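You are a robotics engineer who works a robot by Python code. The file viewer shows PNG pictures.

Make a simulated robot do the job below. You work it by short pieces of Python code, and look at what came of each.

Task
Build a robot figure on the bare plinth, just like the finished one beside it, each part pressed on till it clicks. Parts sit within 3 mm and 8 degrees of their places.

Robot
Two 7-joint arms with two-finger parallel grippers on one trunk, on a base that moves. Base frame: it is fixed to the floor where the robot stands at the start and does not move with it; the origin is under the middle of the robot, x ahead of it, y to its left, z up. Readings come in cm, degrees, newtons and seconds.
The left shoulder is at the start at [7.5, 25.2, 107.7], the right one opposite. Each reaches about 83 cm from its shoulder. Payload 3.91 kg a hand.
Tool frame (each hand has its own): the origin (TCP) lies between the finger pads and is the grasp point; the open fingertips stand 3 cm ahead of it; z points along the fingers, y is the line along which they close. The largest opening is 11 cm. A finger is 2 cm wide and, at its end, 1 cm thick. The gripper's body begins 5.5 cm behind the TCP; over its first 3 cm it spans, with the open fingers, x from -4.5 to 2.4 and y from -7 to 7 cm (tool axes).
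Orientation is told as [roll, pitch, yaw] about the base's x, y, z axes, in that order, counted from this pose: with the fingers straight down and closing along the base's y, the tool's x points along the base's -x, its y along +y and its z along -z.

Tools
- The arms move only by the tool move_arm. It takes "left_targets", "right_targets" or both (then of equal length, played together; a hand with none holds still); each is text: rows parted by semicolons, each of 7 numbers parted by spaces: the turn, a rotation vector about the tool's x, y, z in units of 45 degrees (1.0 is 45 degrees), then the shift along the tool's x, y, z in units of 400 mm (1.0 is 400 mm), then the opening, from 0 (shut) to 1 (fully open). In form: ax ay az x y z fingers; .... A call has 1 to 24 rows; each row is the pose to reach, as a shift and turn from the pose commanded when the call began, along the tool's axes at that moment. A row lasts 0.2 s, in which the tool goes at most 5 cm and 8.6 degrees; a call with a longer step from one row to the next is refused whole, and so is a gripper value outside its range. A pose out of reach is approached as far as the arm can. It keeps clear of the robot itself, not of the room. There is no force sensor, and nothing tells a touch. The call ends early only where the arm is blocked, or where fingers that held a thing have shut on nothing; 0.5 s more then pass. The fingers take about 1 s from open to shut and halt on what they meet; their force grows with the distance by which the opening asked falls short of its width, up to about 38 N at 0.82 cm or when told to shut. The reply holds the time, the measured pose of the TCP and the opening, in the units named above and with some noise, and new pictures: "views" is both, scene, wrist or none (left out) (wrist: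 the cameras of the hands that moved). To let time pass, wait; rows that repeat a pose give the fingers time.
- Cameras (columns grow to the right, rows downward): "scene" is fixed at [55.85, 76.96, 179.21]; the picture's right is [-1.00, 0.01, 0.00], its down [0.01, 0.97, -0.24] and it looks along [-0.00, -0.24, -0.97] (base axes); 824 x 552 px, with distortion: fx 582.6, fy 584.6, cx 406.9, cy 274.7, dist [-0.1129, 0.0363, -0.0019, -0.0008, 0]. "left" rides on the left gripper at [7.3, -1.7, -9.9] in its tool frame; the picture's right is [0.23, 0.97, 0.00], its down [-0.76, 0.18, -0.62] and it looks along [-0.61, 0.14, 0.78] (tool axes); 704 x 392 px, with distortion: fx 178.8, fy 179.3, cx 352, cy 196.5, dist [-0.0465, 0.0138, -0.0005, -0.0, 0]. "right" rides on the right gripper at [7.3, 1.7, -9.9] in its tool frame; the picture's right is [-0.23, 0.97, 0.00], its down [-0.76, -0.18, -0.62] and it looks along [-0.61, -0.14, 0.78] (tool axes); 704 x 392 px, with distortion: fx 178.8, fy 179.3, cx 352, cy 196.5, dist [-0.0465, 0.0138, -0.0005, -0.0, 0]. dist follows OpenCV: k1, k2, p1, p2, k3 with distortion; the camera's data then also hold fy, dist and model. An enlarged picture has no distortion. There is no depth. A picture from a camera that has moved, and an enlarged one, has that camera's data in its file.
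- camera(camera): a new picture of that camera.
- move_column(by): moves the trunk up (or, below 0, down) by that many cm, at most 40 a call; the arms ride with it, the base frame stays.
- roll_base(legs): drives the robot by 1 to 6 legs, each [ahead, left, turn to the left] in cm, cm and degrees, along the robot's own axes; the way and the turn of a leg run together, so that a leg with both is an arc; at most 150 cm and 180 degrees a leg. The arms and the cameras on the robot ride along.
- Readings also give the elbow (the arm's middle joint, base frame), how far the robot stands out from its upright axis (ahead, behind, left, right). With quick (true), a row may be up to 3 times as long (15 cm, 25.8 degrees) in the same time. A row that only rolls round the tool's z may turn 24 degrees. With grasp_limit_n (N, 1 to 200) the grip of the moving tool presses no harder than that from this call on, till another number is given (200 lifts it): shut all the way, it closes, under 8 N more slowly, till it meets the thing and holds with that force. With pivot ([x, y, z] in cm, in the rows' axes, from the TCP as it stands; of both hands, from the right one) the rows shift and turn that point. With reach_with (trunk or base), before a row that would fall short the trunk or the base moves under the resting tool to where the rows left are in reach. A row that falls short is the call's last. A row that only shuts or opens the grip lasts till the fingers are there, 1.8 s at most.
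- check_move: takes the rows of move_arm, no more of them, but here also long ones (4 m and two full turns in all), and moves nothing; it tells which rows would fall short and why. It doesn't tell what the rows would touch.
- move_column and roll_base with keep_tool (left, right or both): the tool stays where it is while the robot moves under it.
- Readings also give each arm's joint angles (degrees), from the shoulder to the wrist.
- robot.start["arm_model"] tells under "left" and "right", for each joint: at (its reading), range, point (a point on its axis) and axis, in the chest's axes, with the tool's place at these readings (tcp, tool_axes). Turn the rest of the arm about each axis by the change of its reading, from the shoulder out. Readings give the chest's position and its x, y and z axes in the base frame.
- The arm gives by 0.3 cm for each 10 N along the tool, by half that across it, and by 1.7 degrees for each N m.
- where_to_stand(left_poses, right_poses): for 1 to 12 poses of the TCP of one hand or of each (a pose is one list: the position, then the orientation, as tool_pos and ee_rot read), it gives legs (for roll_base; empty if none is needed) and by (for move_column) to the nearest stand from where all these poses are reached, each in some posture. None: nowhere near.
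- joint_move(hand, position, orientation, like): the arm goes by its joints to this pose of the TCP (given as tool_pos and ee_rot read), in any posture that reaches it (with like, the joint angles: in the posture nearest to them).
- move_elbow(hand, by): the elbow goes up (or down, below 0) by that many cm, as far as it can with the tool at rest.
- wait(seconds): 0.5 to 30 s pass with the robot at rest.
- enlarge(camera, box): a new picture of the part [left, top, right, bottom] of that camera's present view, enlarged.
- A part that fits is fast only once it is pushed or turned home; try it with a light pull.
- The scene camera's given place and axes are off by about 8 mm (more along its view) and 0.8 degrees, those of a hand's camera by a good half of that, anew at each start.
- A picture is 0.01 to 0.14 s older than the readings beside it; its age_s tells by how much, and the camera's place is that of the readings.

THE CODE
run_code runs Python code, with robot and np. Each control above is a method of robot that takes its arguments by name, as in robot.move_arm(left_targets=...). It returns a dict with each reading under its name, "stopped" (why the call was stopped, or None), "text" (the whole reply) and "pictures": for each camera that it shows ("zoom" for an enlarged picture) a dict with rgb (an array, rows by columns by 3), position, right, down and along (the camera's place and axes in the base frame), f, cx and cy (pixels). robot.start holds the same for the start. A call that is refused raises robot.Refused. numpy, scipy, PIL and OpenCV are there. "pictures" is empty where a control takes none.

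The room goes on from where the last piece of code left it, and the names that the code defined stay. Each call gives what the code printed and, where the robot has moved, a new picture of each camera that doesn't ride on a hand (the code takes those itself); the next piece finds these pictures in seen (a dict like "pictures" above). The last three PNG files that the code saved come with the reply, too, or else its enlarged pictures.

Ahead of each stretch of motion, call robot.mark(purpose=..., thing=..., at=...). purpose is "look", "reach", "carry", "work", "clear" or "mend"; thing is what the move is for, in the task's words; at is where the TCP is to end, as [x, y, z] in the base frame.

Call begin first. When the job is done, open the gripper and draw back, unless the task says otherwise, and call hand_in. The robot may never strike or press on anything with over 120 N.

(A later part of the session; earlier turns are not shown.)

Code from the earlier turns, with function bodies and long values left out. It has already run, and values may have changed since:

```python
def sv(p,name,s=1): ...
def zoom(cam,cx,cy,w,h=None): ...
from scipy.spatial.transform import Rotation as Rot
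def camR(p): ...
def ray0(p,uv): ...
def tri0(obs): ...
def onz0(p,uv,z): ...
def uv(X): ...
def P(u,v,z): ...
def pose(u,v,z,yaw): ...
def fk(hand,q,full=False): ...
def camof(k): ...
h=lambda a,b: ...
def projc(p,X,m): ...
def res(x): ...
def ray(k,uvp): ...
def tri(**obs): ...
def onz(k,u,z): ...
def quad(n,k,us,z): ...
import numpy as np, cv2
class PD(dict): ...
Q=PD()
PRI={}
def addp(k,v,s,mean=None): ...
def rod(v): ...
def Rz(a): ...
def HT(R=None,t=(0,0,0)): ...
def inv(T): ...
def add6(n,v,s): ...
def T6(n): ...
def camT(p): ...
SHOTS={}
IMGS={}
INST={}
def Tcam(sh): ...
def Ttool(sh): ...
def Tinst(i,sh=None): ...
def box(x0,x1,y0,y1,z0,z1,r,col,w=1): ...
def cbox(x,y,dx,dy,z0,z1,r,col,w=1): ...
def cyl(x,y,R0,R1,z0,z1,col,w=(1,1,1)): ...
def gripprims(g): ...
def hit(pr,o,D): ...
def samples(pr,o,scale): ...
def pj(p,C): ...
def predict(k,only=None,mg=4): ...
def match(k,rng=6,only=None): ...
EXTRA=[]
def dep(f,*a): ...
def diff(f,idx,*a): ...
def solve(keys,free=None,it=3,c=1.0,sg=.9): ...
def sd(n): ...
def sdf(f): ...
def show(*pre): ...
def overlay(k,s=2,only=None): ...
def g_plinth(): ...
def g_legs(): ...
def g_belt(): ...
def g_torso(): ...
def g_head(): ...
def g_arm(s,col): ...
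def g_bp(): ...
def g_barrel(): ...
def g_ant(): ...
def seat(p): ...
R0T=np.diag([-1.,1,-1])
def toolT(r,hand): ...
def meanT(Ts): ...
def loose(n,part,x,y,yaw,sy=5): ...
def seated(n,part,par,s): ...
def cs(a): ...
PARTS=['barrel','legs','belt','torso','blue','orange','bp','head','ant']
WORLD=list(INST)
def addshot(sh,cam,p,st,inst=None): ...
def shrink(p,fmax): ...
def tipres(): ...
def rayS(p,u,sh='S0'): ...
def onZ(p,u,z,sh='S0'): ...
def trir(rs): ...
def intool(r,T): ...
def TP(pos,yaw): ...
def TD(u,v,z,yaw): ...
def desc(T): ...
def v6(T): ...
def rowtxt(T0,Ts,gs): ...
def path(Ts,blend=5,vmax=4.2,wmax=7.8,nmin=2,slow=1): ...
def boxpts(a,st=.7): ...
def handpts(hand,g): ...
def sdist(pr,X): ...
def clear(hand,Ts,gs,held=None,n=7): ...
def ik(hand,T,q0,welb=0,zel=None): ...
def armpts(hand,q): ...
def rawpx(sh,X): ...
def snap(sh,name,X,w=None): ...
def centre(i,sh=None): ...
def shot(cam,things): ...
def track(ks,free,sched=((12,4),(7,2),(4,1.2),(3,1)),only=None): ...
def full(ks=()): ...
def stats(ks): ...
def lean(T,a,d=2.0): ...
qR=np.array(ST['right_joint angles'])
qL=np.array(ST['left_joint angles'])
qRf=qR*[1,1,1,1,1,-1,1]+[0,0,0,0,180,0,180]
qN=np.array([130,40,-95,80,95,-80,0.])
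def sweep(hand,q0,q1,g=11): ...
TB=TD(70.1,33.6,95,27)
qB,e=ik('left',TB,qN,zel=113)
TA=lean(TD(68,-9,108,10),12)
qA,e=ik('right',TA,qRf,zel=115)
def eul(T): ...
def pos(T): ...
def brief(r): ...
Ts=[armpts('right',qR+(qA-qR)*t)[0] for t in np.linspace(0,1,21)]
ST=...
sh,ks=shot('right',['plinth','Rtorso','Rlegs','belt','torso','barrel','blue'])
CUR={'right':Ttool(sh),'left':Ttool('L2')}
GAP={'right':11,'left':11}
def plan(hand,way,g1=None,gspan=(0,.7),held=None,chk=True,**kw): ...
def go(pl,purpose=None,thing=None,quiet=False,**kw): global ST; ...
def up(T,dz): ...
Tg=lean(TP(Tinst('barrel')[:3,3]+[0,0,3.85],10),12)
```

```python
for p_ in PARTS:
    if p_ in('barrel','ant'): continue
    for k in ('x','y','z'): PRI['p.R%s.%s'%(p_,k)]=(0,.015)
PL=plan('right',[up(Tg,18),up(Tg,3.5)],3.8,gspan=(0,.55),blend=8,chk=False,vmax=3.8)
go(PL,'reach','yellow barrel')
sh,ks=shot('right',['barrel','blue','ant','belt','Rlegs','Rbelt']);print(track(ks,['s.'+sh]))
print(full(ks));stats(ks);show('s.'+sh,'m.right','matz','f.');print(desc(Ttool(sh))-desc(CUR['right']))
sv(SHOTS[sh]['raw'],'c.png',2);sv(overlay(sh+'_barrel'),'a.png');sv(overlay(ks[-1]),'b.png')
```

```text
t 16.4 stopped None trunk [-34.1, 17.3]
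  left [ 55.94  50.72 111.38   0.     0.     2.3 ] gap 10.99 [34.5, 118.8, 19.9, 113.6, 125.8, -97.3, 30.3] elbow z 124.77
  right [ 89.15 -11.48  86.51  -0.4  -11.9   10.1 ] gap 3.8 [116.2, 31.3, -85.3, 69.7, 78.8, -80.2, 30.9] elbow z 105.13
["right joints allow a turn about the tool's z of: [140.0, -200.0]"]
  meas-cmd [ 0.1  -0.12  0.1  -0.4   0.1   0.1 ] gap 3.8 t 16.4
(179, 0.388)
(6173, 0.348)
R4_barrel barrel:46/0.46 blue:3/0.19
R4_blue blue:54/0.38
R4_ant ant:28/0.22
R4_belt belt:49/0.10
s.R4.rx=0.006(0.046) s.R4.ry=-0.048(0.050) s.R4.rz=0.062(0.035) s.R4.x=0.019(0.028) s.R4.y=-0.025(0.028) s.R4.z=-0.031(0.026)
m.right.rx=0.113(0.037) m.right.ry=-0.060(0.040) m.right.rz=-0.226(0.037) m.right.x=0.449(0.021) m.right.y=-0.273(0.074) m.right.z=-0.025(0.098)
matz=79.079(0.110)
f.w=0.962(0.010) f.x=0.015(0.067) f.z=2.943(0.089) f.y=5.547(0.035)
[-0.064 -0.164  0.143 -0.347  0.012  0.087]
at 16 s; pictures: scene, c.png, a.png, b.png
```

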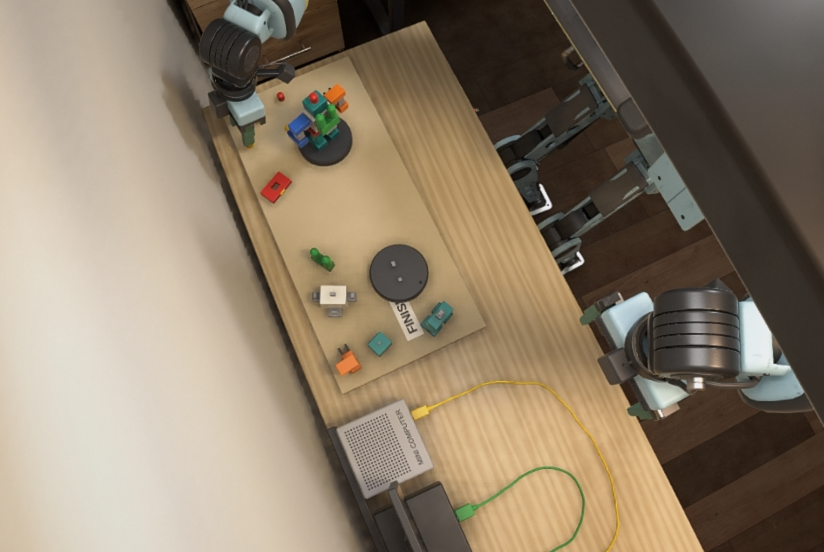

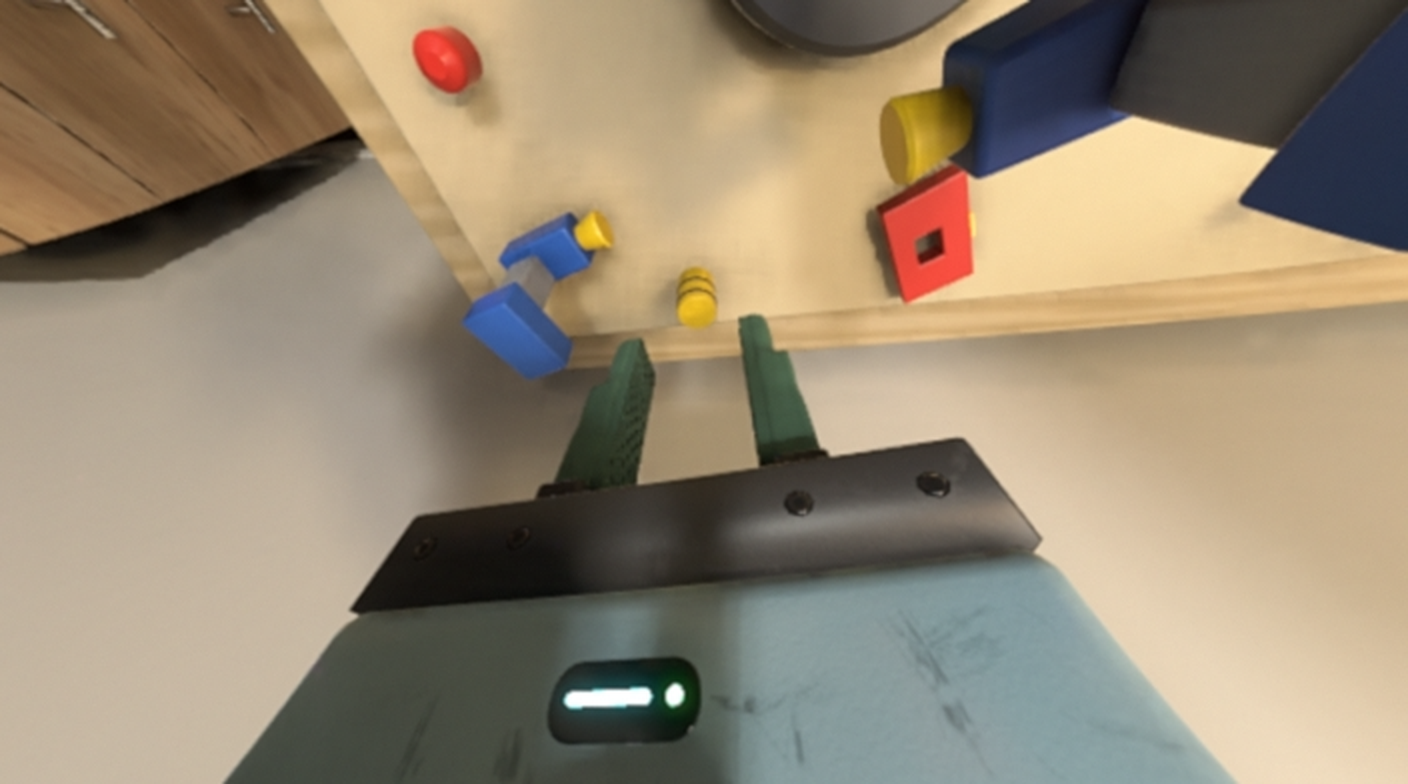

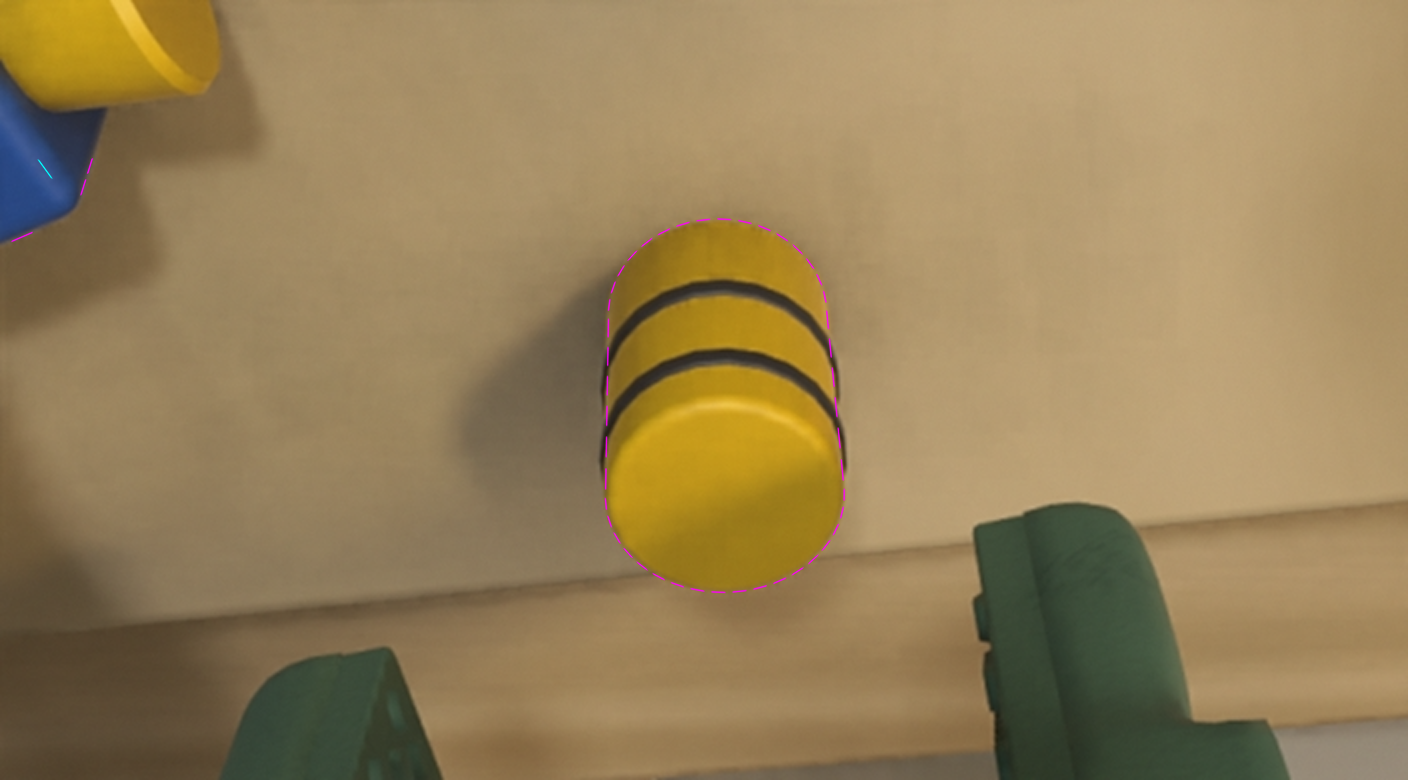

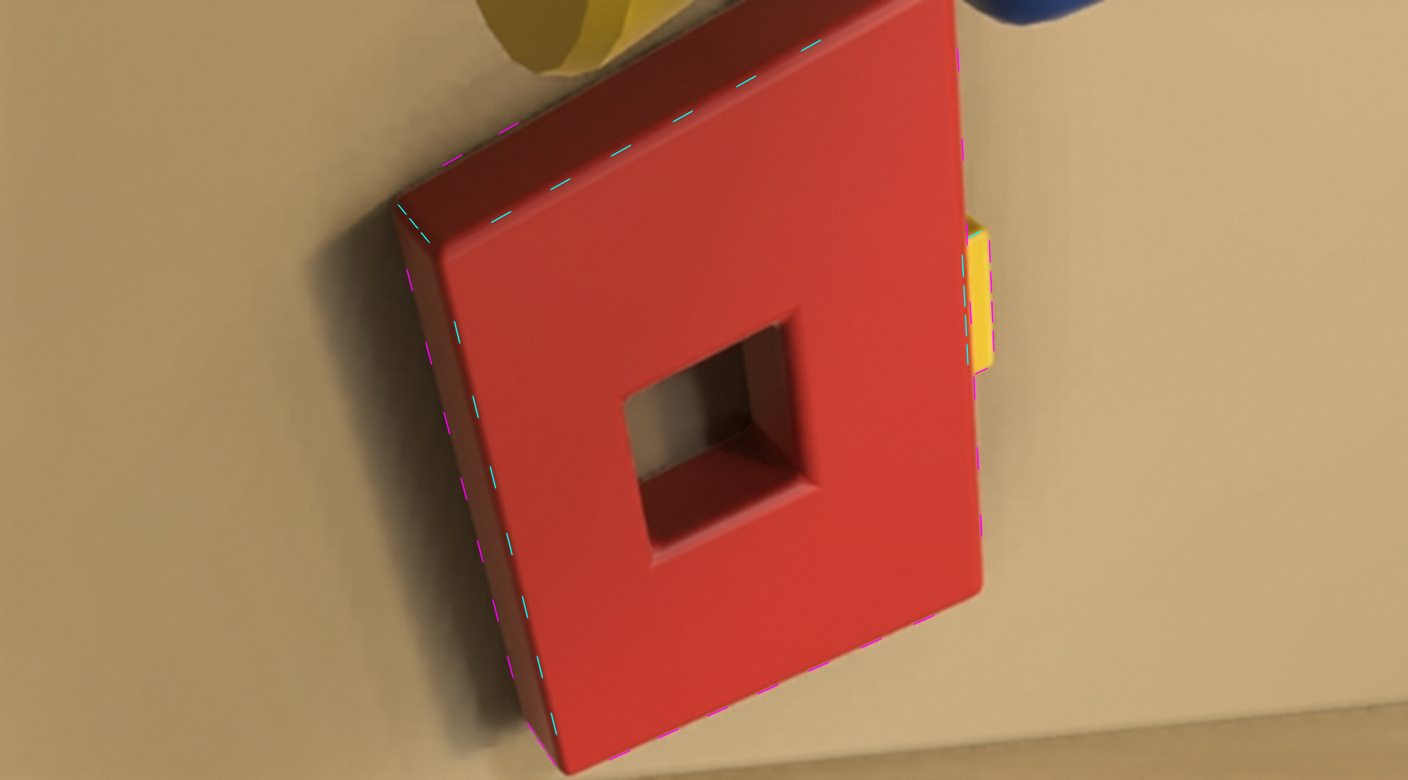

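```python
Ti=inv(Tinst('belt'))
for u_ in [(623,400),(785,320),(805,477),(652,550)]: print((Ti@np.r_[onZ(IMGS['R4_belt']['p'],h(*u_),Q['matz']+.93,'R4'),1])[:3])
for u_ in [(640,480),(752,426)]: print((Ti@np.r_[onZ(IMGS['R4_belt']['p'],h(*u_),Q['matz']+.05,'R4'),1])[:3])
CUR['right']=Ttool(sh)
Tg=lean(TP(Tinst('barrel')[:3,3]+[0,0,3.8],10),12)
def grasp(hand,Tg,thing,**kw):
    _,Ts,gs=plan(hand,[Tg],vmax=2.5,nmin=3,chk=False)
    go((hand,Ts+[Ts[-1]]*2,gs+[gs[-1],0]),'reach',thing,**kw)
grasp('right',Tg,'yellow barrel')
def hold(part,hand,s=(1,2,2,.15,.15,.15)):
    n='H'+part
    while n in INST: n+='_'
    G0=inv(CUR[hand])@Tinst(part);add6('p.'+n,np.zeros(6),s)
    INST[n]=(INST[part][0],lambda sh,n=n,G0=G0:Ttool(sh)@G0@T6('p.'+n),True);WORLD.remove(part);WORLD.append(n);return n
HN=hold('barrel','right',(1.5,1.5,0,.15,.15,.15))
sh,ks=shot('right',[HN,'blue','belt']);print(track(ks,['s.'+sh,'p.'+HN]))
print(full(ks));stats(ks);show('s.'+sh,'p.'+HN,'matz');print(desc(Ttool(sh))-desc(CUR['right']))
print(inv(Ttool(sh))@Tinst(HN,sh), v6(inv(Tinst('barrel'))@Tinst(HN,sh)))
sv(SHOTS[sh]['raw'],'c.png',2);sv(overlay(ks[0]),'a.png')
```

```text
[-0.628  0.735  0.93 ]
[0.449 0.715 0.93 ]
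[ 0.456 -0.732  0.93 ]
[-0.623 -0.73   0.93 ]
[-0.369 -0.779  0.05 ]
[ 0.452 -0.79   0.05 ]
t 18.1 stopped None trunk [-34.1, 17.3]
  left [ 55.93  50.72 111.36   0.     0.     2.3 ] gap 10.99 [34.5, 118.8, 19.9, 113.6, 125.8, -97.3, 30.3] elbow z 124.77
  right [ 89.15 -11.37  82.72   0.3  -11.9   10.  ] gap 1.67 [112.5, 30.6, -85.3, 68.0, 77.2, -76.8, 30.2] elbow z 103.43
["right joints allow a turn about the tool's z of: [140.0, -200.0]"]
  meas-cmd [ 0.07 -0.02 -0.12  0.3   0.1  -0.  ] gap 1.67 t 18.1
(94, 0.274)
(6269, 0.339)
R5_Hbarrel Hbarrel:23/0.08
R5_blue blue:47/0.32
R5_belt belt:26/0.19
s.R5.rx=0.008(0.046) s.R5.ry=-0.042(0.053) s.R5.rz=0.088(0.037) s.R5.x=-0.008(0.024) s.R5.y=0.026(0.024) s.R5.z=0.018(0.023)
p.Hbarrel.rx=-0.244(0.934) p.Hbarrel.ry=-0.145(1.288) p.Hbarrel.rz=0.000(0.000) p.Hbarrel.x=0.020(0.061) p.Hbarrel.y=-0.008(0.034) p.Hbarrel.z=0.052(0.089)
matz=79.051(0.090)
[ 0.004 -0.003 -0.053  0.307  0.118 -0.076]
[[-0.818 -0.536 -0.208  0.351]
 [-0.549  0.836  0.005 -0.018]
 [ 0.171  0.118 -0.978  3.712]
 [ 0.     0.     0.     1.   ]] [-0.002  0.009  0.026 -0.058  0.118 -0.012]
at 18 s; pictures: scene, c.png, a.png
```

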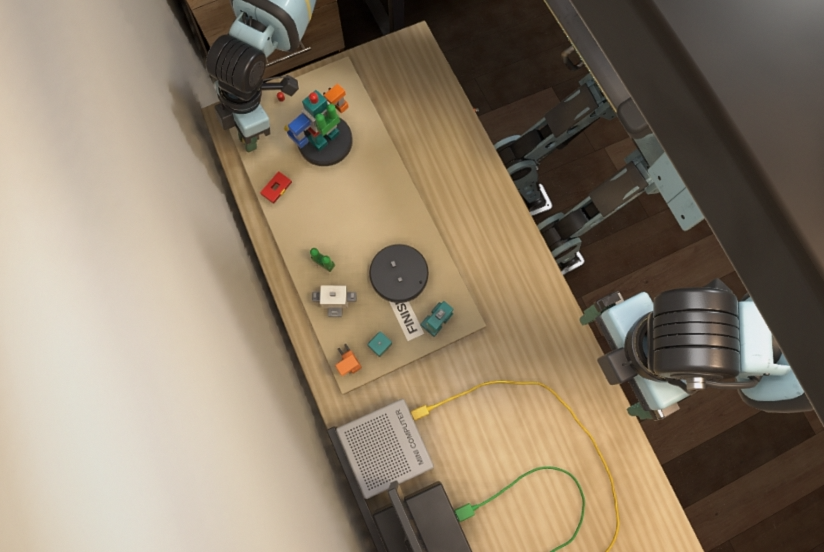

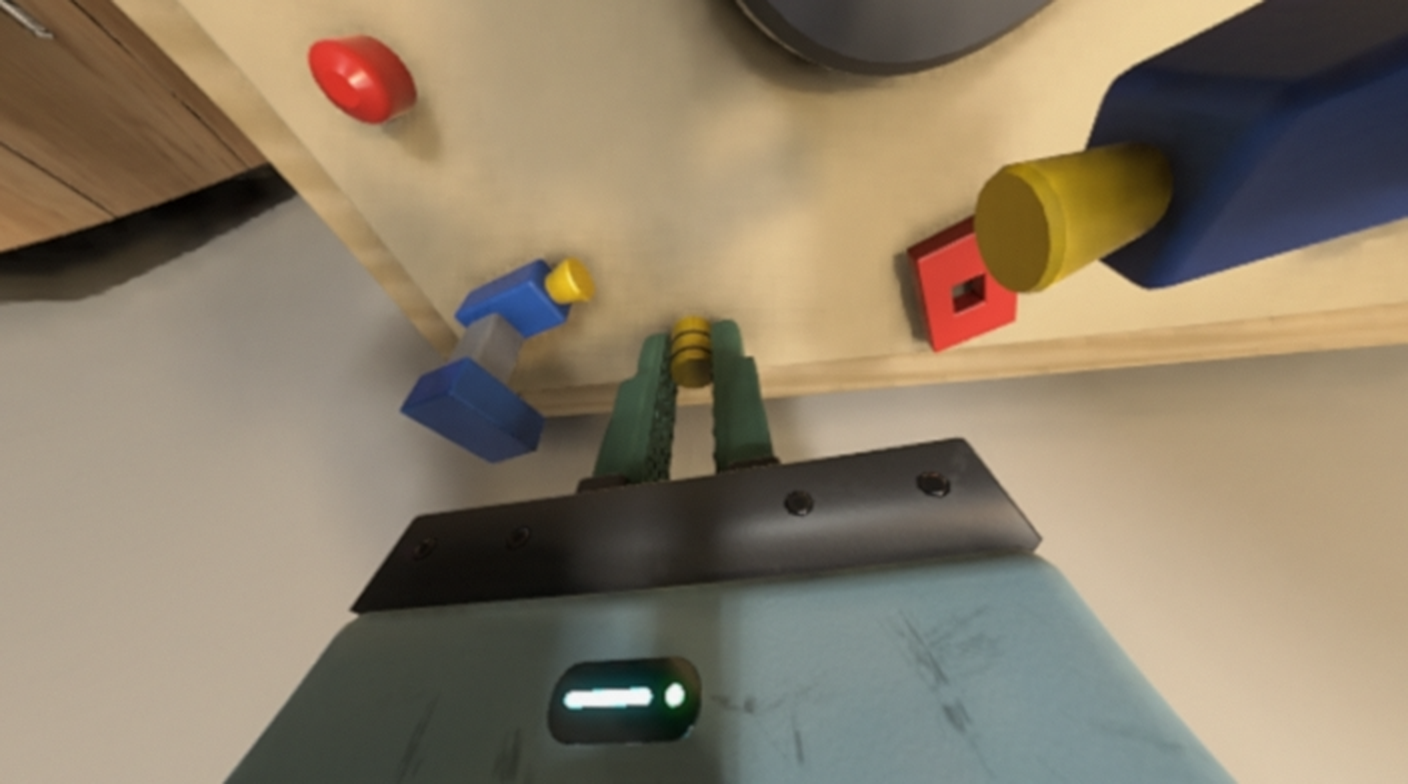

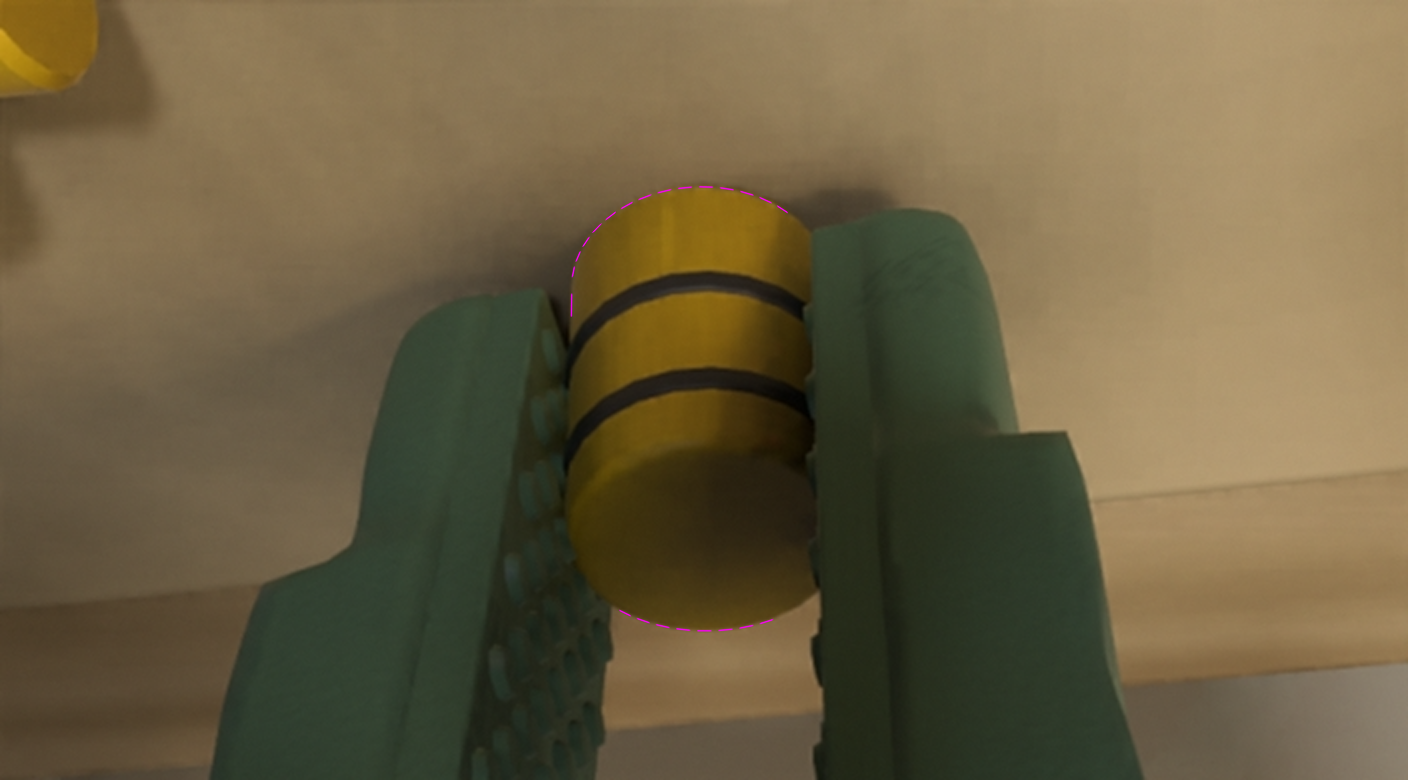

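```python
def onmat(n,sh):
    def f():
        T=Tinst(n,sh);return np.array([(T[2,3]-Q['matz'])/.02,np.degrees(T[2,0])/.4,np.degrees(T[2,1])/.4])
    EXTRA.append(f)
onmat(HN,sh)
# belt hole is off-centre
addp('d.be.x',.095,.01);c_=cs(Q['p.belt.a']);Q['p.belt.x']-=.095*c_[0];Q['p.belt.y']-=.095*c_[1]
print(full())
CUR['right']=meanT([CUR['right'],Ttool(sh),Ttool(sh)])
def grip(n,sh): return inv(Ttool(sh))@Tinst(n,sh)
G=grip(HN,sh)
Tseat=Tinst('plinth')@seat('barrel')
Tpart=HT(Rz(30),Tseat[:3,3]);Tt=Tpart@inv(G);print(desc(Tt))
PL=plan('right',[up(CUR['right'],15),up(Tt,12),up(Tt,1.2)],held=('barrel',G),blend=7,vmax=4.4)
```

```text
(6269, 0.336)
[ 69.922  26.107  84.381   0.291 -11.975  39.94 ]
17 rows; part-plinth 0.44@16, part-mat 0.90@0, fing-plinth 1.27@16, fing-mat 1.46@0, cam-Rtorso 2.31@0, cam-Rhead 2.44@0, body-Rblue 2.50@0
every row is in reach
at 18 s; pictures: scene
```

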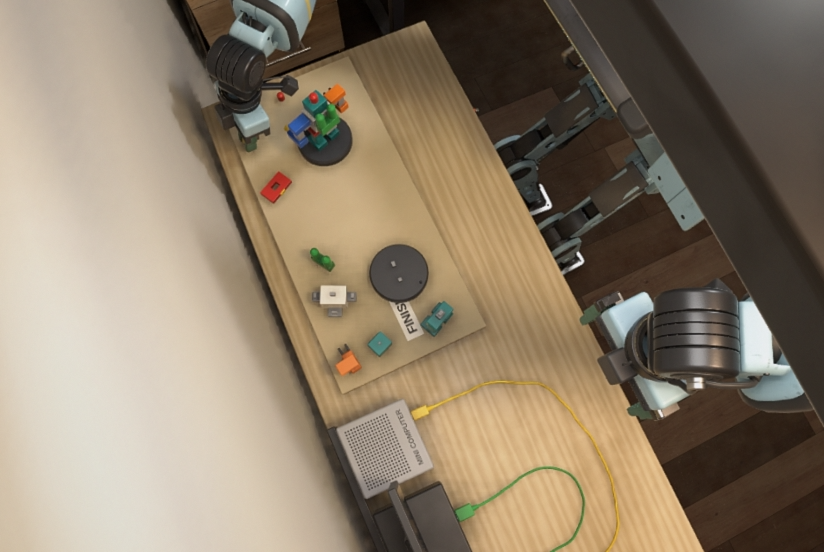

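```python
go(PL,'carry','yellow barrel')
def snapat(sh,name,X,w=None): return [k for k in [snap(sh,name,X,w)] if k]
def pp(i,x,y,z,sh=None): return (Tinst(i,sh)@[x,y,z,1])[:3]
sh,ks=shot('right',[HN,'legs','head']);ks+=snapat(sh,'pl1',pp('plinth',1,3,1.6))+snapat(sh,'pl2',pp('plinth',0,-5,1.6))
print(track(ks,['s.'+sh]));print(full(ks));stats(ks);show('s.'+sh,'p.'+HN,'matz','m.right','d.pl.b');print(desc(Ttool(sh))-desc(CUR['right']))
def relerr(n,part,par,sh):
    def f():
        A=Tinst(par,sh)@seat(part);B=Tinst(n,sh);Rd=Rz(-23.3)
        return np.r_[Rd@(B[:3,3]-A[:3,3]),Rd@(np.degrees(np.cross(A[:3,2],B[:3,2])) if part in('barrel','ant') else Rot.from_matrix(B[:3,:3]@A[:3,:3].T).as_rotvec(degrees=True))]
    v,s=sdf(f);print('part-seat (u,v,z,ru,rv,rz)',v,'sd',s);return v
relerr(HN,'barrel','plinth',sh)
sv(SHOTS[sh]['raw'],'c.png',2);sv(overlay(ks[0]),'a.png');sv(overlay(sh+'_pl1'),'b.png')
```

```text
t 22.0 stopped None trunk [-34.1, 17.3]
  left [ 55.94  50.72 111.37  -0.1    0.     2.2 ] gap 10.99 [34.5, 118.8, 19.8, 113.6, 125.8, -97.3, 30.3] elbow z 124.77
  right [ 70.05  26.25  85.56   0.2  -11.9   39.9 ] gap 1.67 [116.6, -9.0, -90.6, 73.6, 77.1, -80.2, 45.7] elbow z 104.92
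["right joints allow a turn about the tool's z of: [130.0, -210.0]"]
  meas-cmd [ 0.13  0.15 -0.02 -0.09  0.08 -0.04] gap 1.67 t 22.0
(248, 0.66)
(6518, 0.34)
R6_Hbarrel Hbarrel:24/0.21 legs:33/1.40 plinth:15/0.75
R6_legs legs:62/0.78
R6_head head:9/0.49 legs:7/0.75
R6_pl1 plinth:36/0.80
R6_pl2 Hbarrel:24/0.15 legs:29/0.88 plinth:10/0.78
s.R6.rx=-0.002(0.048) s.R6.ry=0.005(0.054) s.R6.rz=-0.026(0.040) s.R6.x=0.045(0.026) s.R6.y=-0.028(0.029) s.R6.z=0.017(0.020)
p.Hbarrel.rx=-0.282(0.328) p.Hbarrel.ry=-0.146(0.352) p.Hbarrel.rz=0.000(0.000) p.Hbarrel.x=-0.025(0.047) p.Hbarrel.y=-0.039(0.026) p.Hbarrel.z=0.063(0.080)
matz=79.089(0.085)
m.right.rx=0.093(0.035) m.right.ry=-0.076(0.037) m.right.rz=-0.206(0.033) m.right.x=0.443(0.018) m.right.y=-0.315(0.061) m.right.z=-0.067(0.070)
d.pl.bx=2.798(0.007) d.pl.by=-3.202(0.006) d.pl.bw=0.393(0.007) d.pl.bh=0.768(0.042)
[ 0.03   0.1   -0.07  -0.121  0.034  0.027]
part-seat (u,v,z,ru,rv,rz) [ 0.025  0.044  1.124 -0.173 -0.026  0.   ] sd [0.017 0.011 0.019 0.335 0.353 0.   ]
at 22 s; pictures: scene, c.png, a.png, b.png
```

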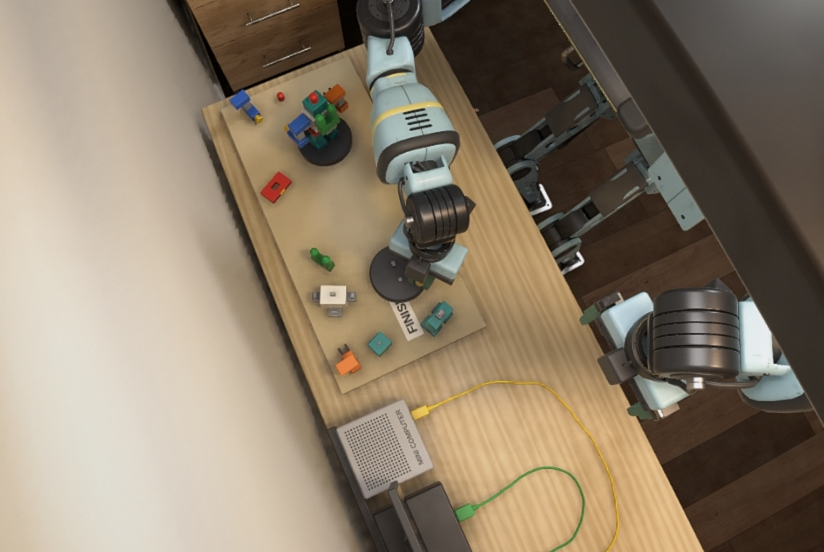

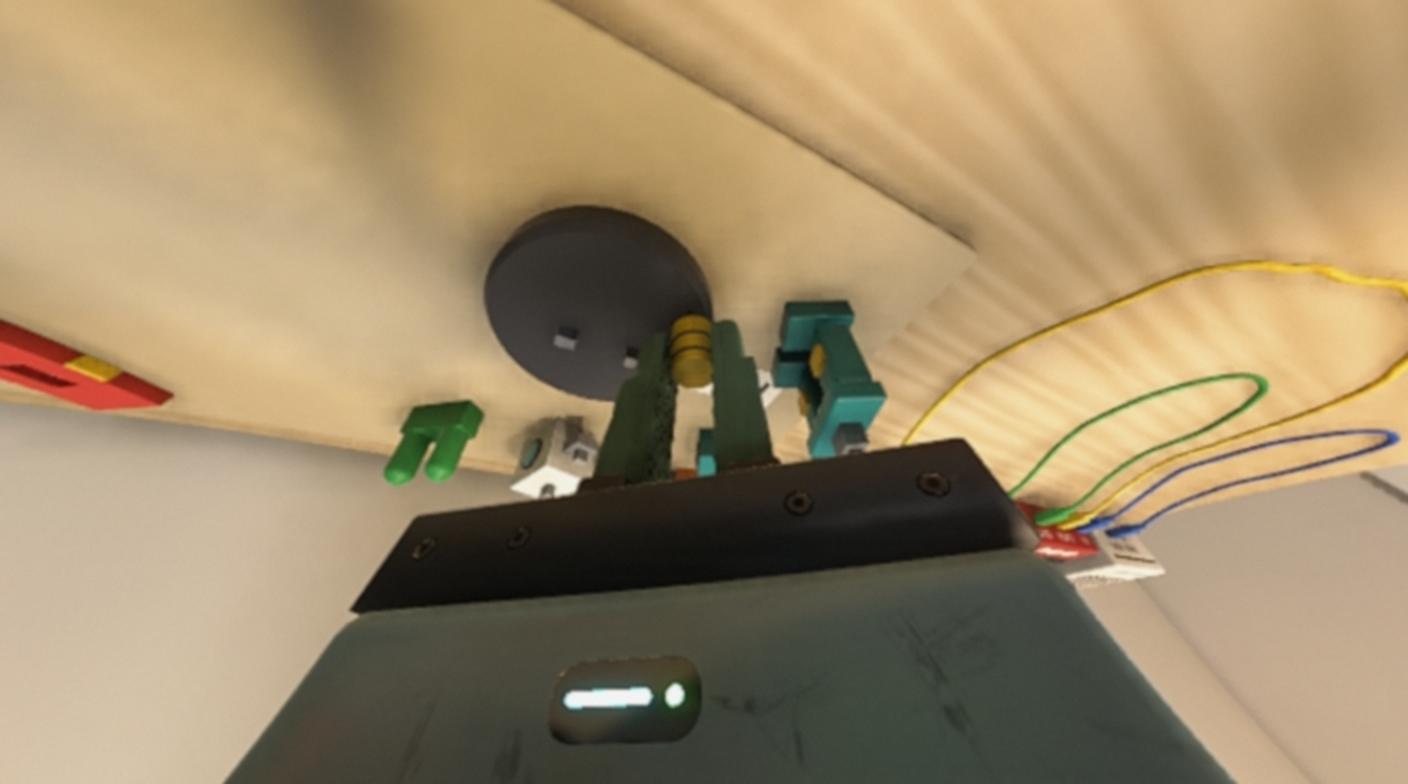

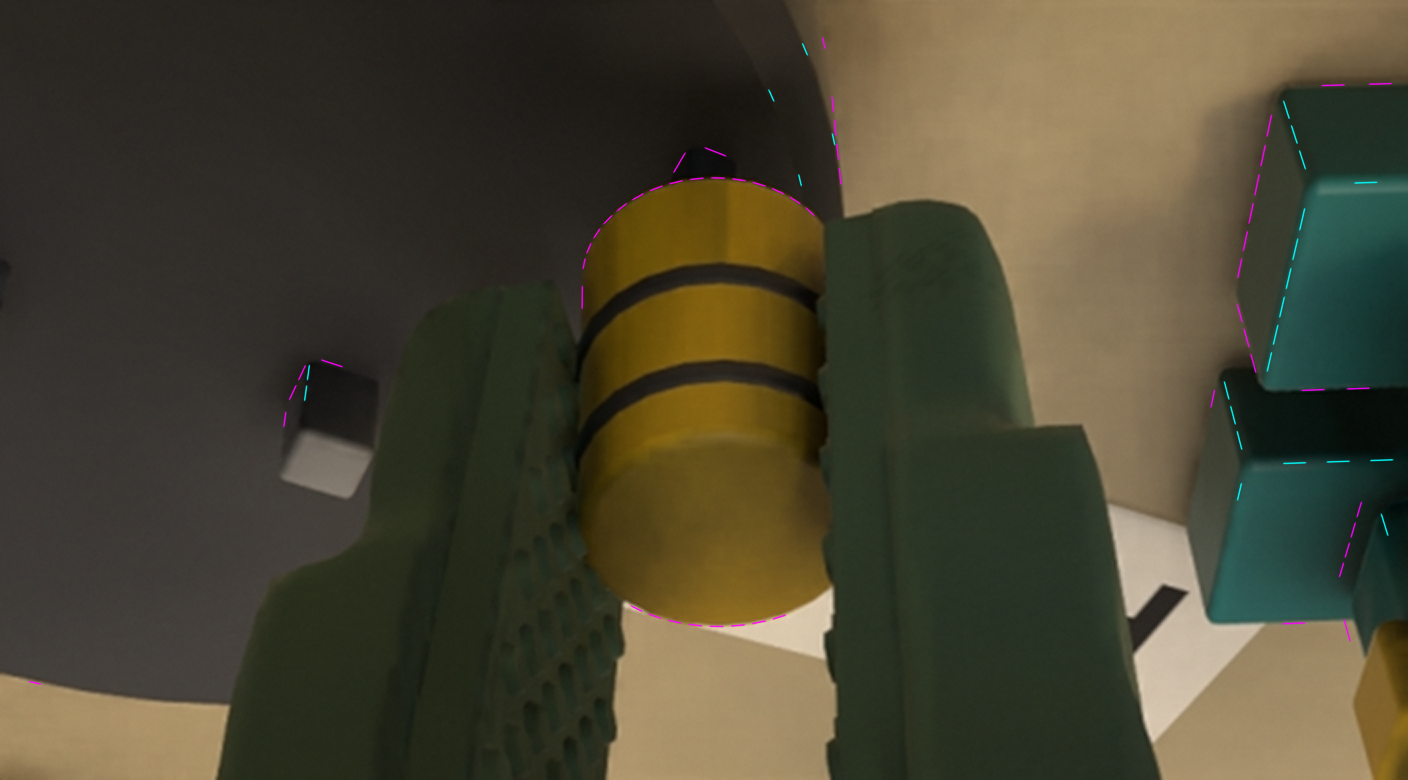

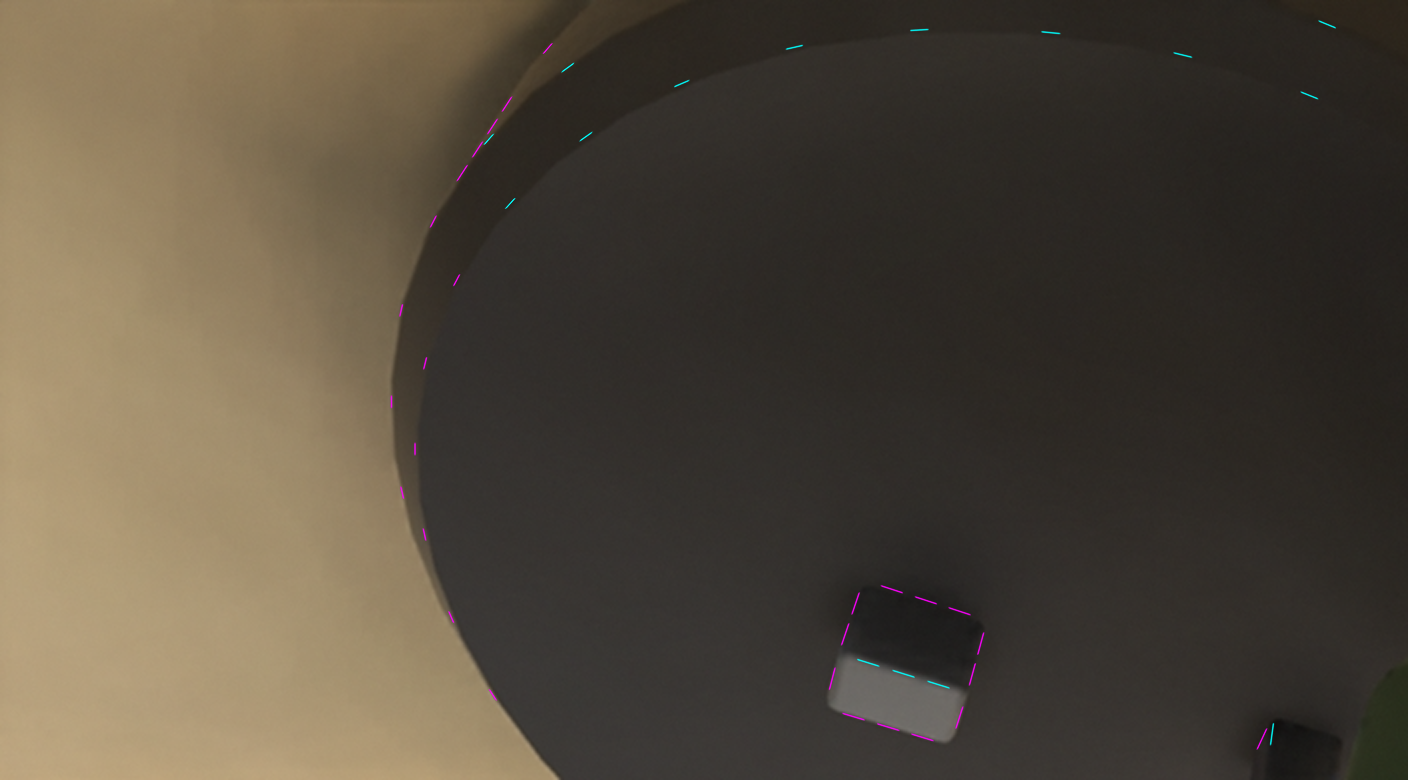

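```python
def shiftD(T,du,dv,dz): return HT(None,P(du,dv,dz))@T
CUR['right']=Ttool(sh);e=relerr(HN,'barrel','plinth',sh)
Tt=shiftD(CUR['right'],-e[0],-e[1],-e[2])
Ts=[up(Tt,z) for z in (1.0,.8,.55,.3)]
go(('right',Ts,[0]*len(Ts)),'work','yellow barrel')
def look_barrel():
    sh,ks=shot('right',[HN,'legs']);ks+=snapat(sh,'pl1',pp('plinth',1,3,1.6))
    track(ks,['s.'+sh]);print(full(ks));stats(ks);print('fit-cmd',desc(Ttool(sh))-desc(CUR['right']))
    relerr(HN,'barrel','plinth',sh);sv(overlay(ks[0]),'a.png');return sh,ks
sh,ks=look_barrel()
```

```text
part-seat (u,v,z,ru,rv,rz) [ 0.025  0.044  1.124 -0.173 -0.026  0.   ] sd [0.017 0.011 0.019 0.335 0.353 0.   ]
t 23.1 stopped None trunk [-34.1, 17.3]
  left [ 55.92  50.71 111.37   0.1    0.     2.2 ] gap 10.99 [34.5, 118.8, 19.8, 113.6, 125.8, -97.3, 30.3] elbow z 124.6
  right [ 69.97  26.11  84.83   0.1  -11.9   40.  ] gap 1.67 [115.9, -9.0, -91.0, 73.5, 76.4, -79.8, 45.8] elbow z 104.51
["right joints allow a turn about the tool's z of: [130.0, -210.0]"]
  meas-cmd [ 0.05 -0.05  0.14 -0.07  0.04  0.03] gap 1.67 t 23.1
(6667, 0.342)
R7_Hbarrel Hbarrel:24/0.18 legs:33/0.63 plinth:6/0.94
R7_legs legs:51/1.03
R7_pl1 plinth:35/0.36
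fit-cmd [-0.015  0.     0.151 -0.08  -0.026  0.012]
part-seat (u,v,z,ru,rv,rz) [-0.005  0.006  0.464 -0.248 -0.091  0.   ] sd [0.018 0.011 0.019 0.322 0.345 0.   ]
at 23 s; pictures: scene, a.png
```

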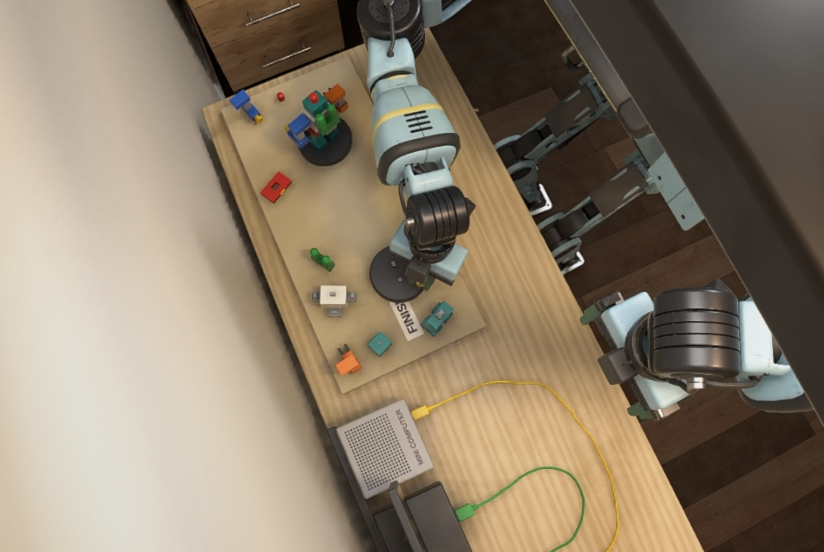

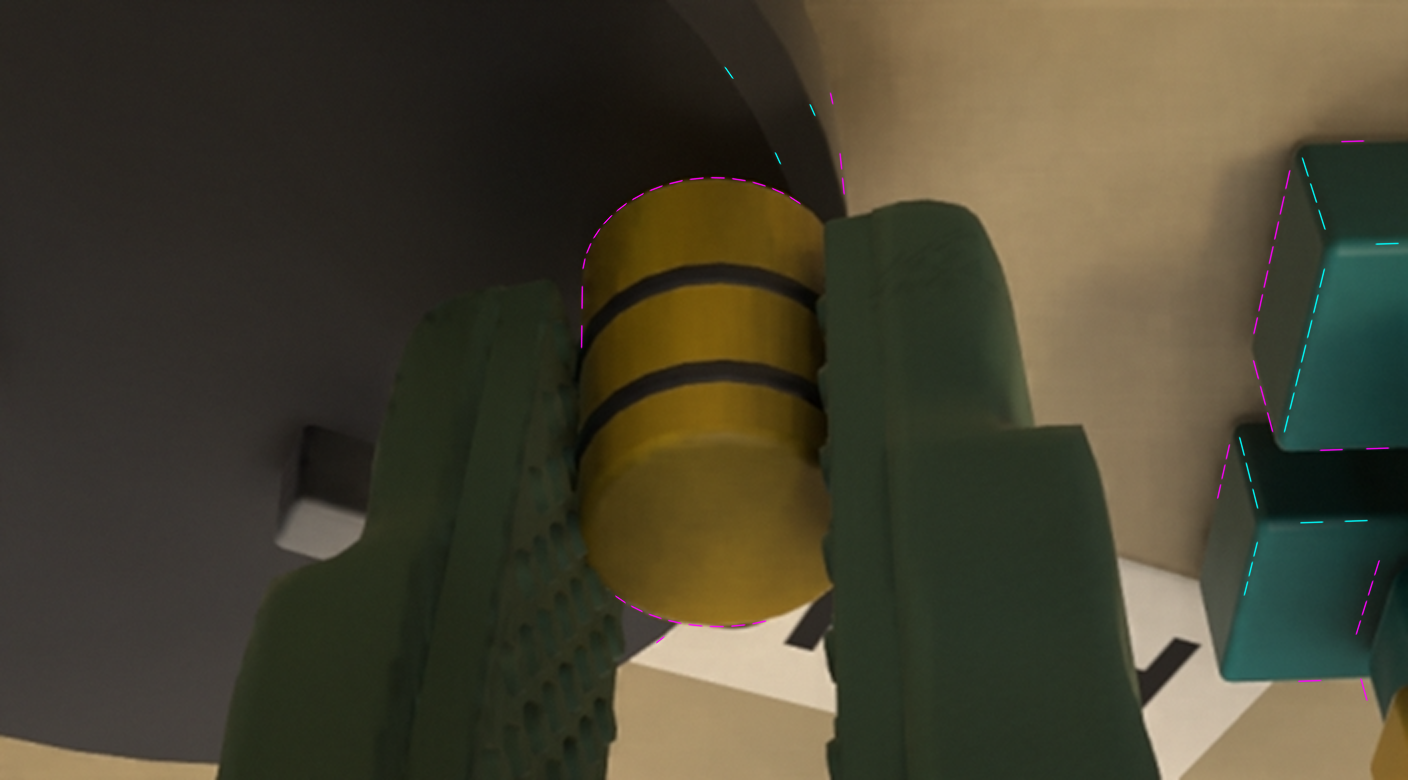

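```python
Ts=[up(Tt,z) for z in (.1,-.1,-.3,-.45)]
go(('right',Ts,[0]*len(Ts)),'work','yellow barrel')
sh,ks=look_barrel()
```

```text
t 24.1 stopped None trunk [-34.1, 17.3]
  left [ 56.    50.88 111.49   0.1    0.     2.2 ] gap 10.99 [34.5, 118.8, 19.8, 113.6, 125.8, -97.3, 30.3] elbow z 124.95
  right [ 69.98  26.14  84.32   0.2  -12.2   39.9 ] gap 1.67 [115.4, -9.0, -91.3, 73.4, 75.9, -79.3, 45.8] elbow z 104.22
["right joints allow a turn about the tool's z of: [130.0, -210.0]"]
  meas-cmd [ 0.05 -0.02  0.38  0.03 -0.26 -0.07] gap 1.67 t 24.1
(6811, 0.341)
R8_Hbarrel Hbarrel:23/0.39 legs:29/0.74 plinth:8/0.72
R8_legs legs:47/1.03
R8_pl1 plinth:37/0.35
fit-cmd [-0.025 -0.008  0.414 -0.011 -0.223  0.008]
part-seat (u,v,z,ru,rv,rz) [-0.004  0.002 -0.019 -0.093 -0.203  0.   ] sd [0.017 0.011 0.019 0.313 0.34  0.   ]
at 24 s; pictures: scene, a.png
```

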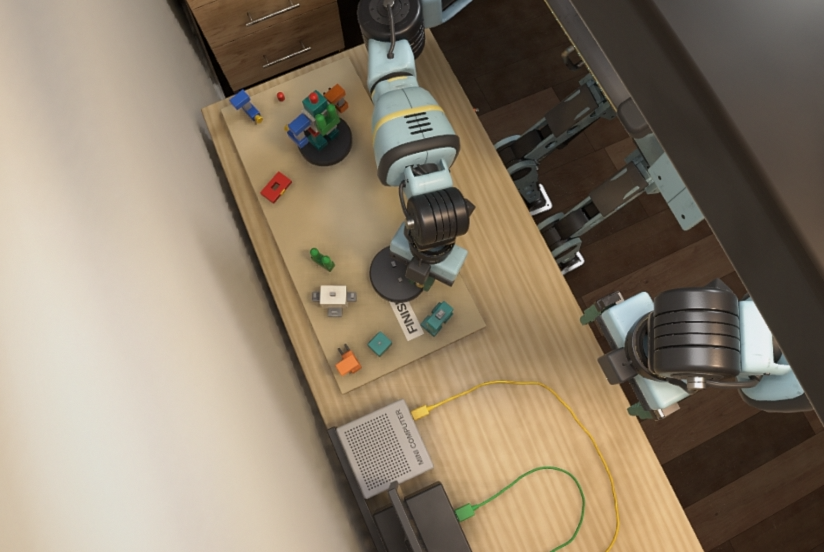

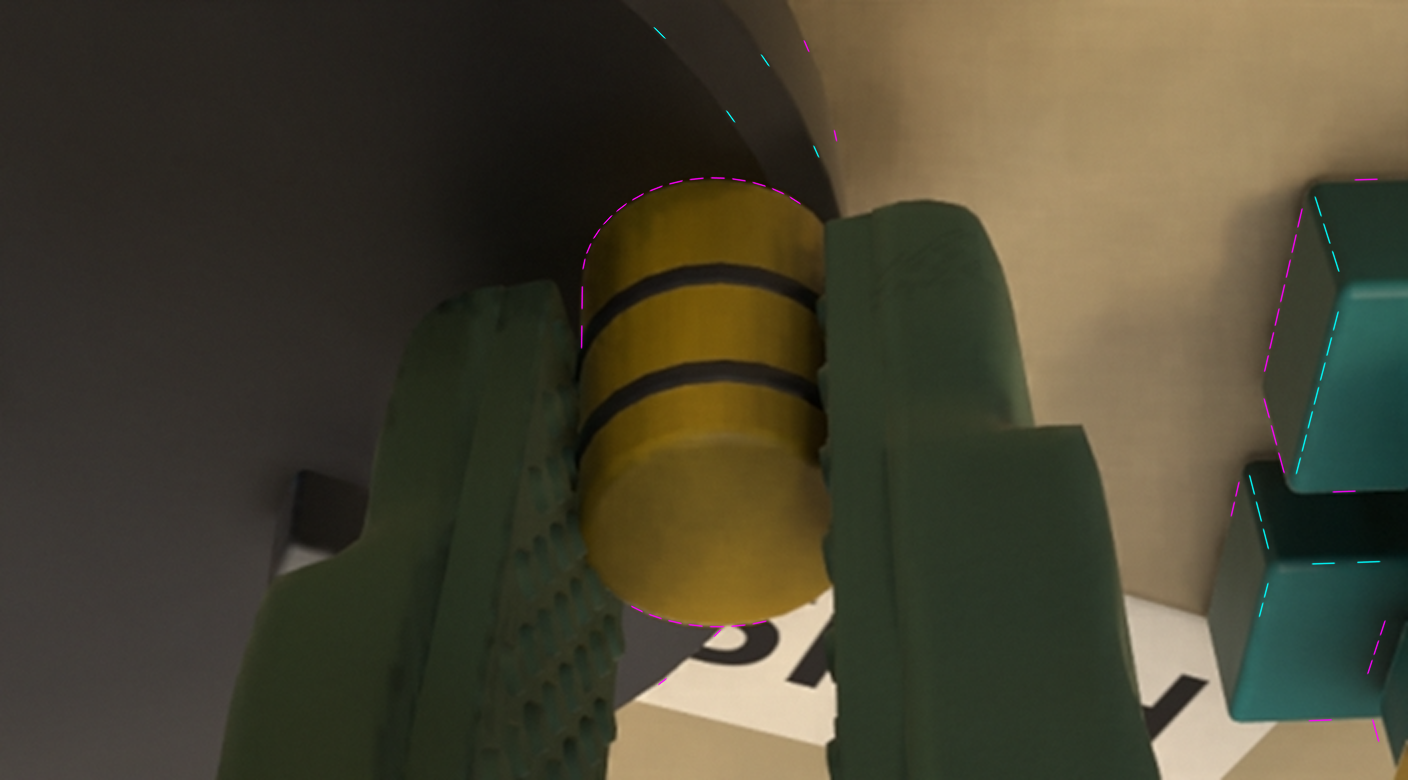

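```python
Ts=[up(Tt,z) for z in (-.15,.1,.25)]
go(('right',Ts,[0]*len(Ts)),'work','yellow barrel')
def freecopy(i,sh,s=(2,2,2,.3,.3,.3)):
    n=i+'@'+sh;T0=Tinst(i,sh);add6('q.'+n,np.zeros(6),s)
    INST[n]=(INST[i][0],lambda sh_,n=n,T0=T0:T0@T6('q.'+n),False);L=SHOTS[sh]['inst'];L[L.index(i)]=n;return n
sh,ks=shot('right',[HN,'legs']);ks+=snapat(sh,'pl1',pp('plinth',1,3,1.6))+snapat(sh,'pl2',pp('plinth',4.5,-1,1))
n=freecopy('plinth',sh)
track(ks,['s.'+sh,'q.'+n]);stats(ks);print('fit-cmd',desc(Ttool(sh))-desc(CUR['right']));show('q.'+n)
relerr(HN,'barrel',n,sh);relerr(HN,'barrel','plinth',sh);sv(overlay(ks[0]),'a.png');sv(overlay(ks[-1]),'b.png')
```

```text
t 25.0 stopped None trunk [-34.1, 17.3]
  left [ 56.07  50.9  111.47   0.1    0.     2.2 ] gap 10.99 [34.5, 118.8, 19.8, 113.6, 125.8, -97.3, 30.3] elbow z 124.73
  right [ 69.96  26.04  84.66   0.2  -12.    40.  ] gap 1.67 [115.6, -8.8, -90.9, 73.8, 76.1, -79.8, 45.8] elbow z 104.38
["right joints allow a turn about the tool's z of: [130.0, -210.0]"]
  meas-cmd [ 0.03 -0.12  0.02  0.03 -0.06  0.03] gap 1.67 t 25.0
R9_Hbarrel Hbarrel:24/0.27 legs:31/0.86 plinth@R9:3/1.23
R9_legs legs:50/0.88
R9_pl1 plinth@R9:30/0.65
R9_pl2 Hbarrel:15/0.24 plinth@R9:13/1.41
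fit-cmd [-0.043 -0.1   -0.03   0.08  -0.012  0.008]
q.plinth@R9.rx=-0.772(0.283) q.plinth@R9.ry=0.751(0.571) q.plinth@R9.rz=2.886(0.712) q.plinth@R9.x=-0.074(0.025) q.plinth@R9.y=0.065(0.019) q.plinth@R9.z=-0.003(0.033)
part-seat (u,v,z,ru,rv,rz) [ 0.069  0.138  0.234 -0.95   0.749 -0.002] sd [0.036 0.042 0.04  0.283 0.565 0.002]
part-seat (u,v,z,ru,rv,rz) [-0.036 -0.094  0.235 -0.161  0.015  0.   ] sd [0.013 0.017 0.017 0.057 0.054 0.   ]
at 25 s; pictures: scene, a.png, b.png
```

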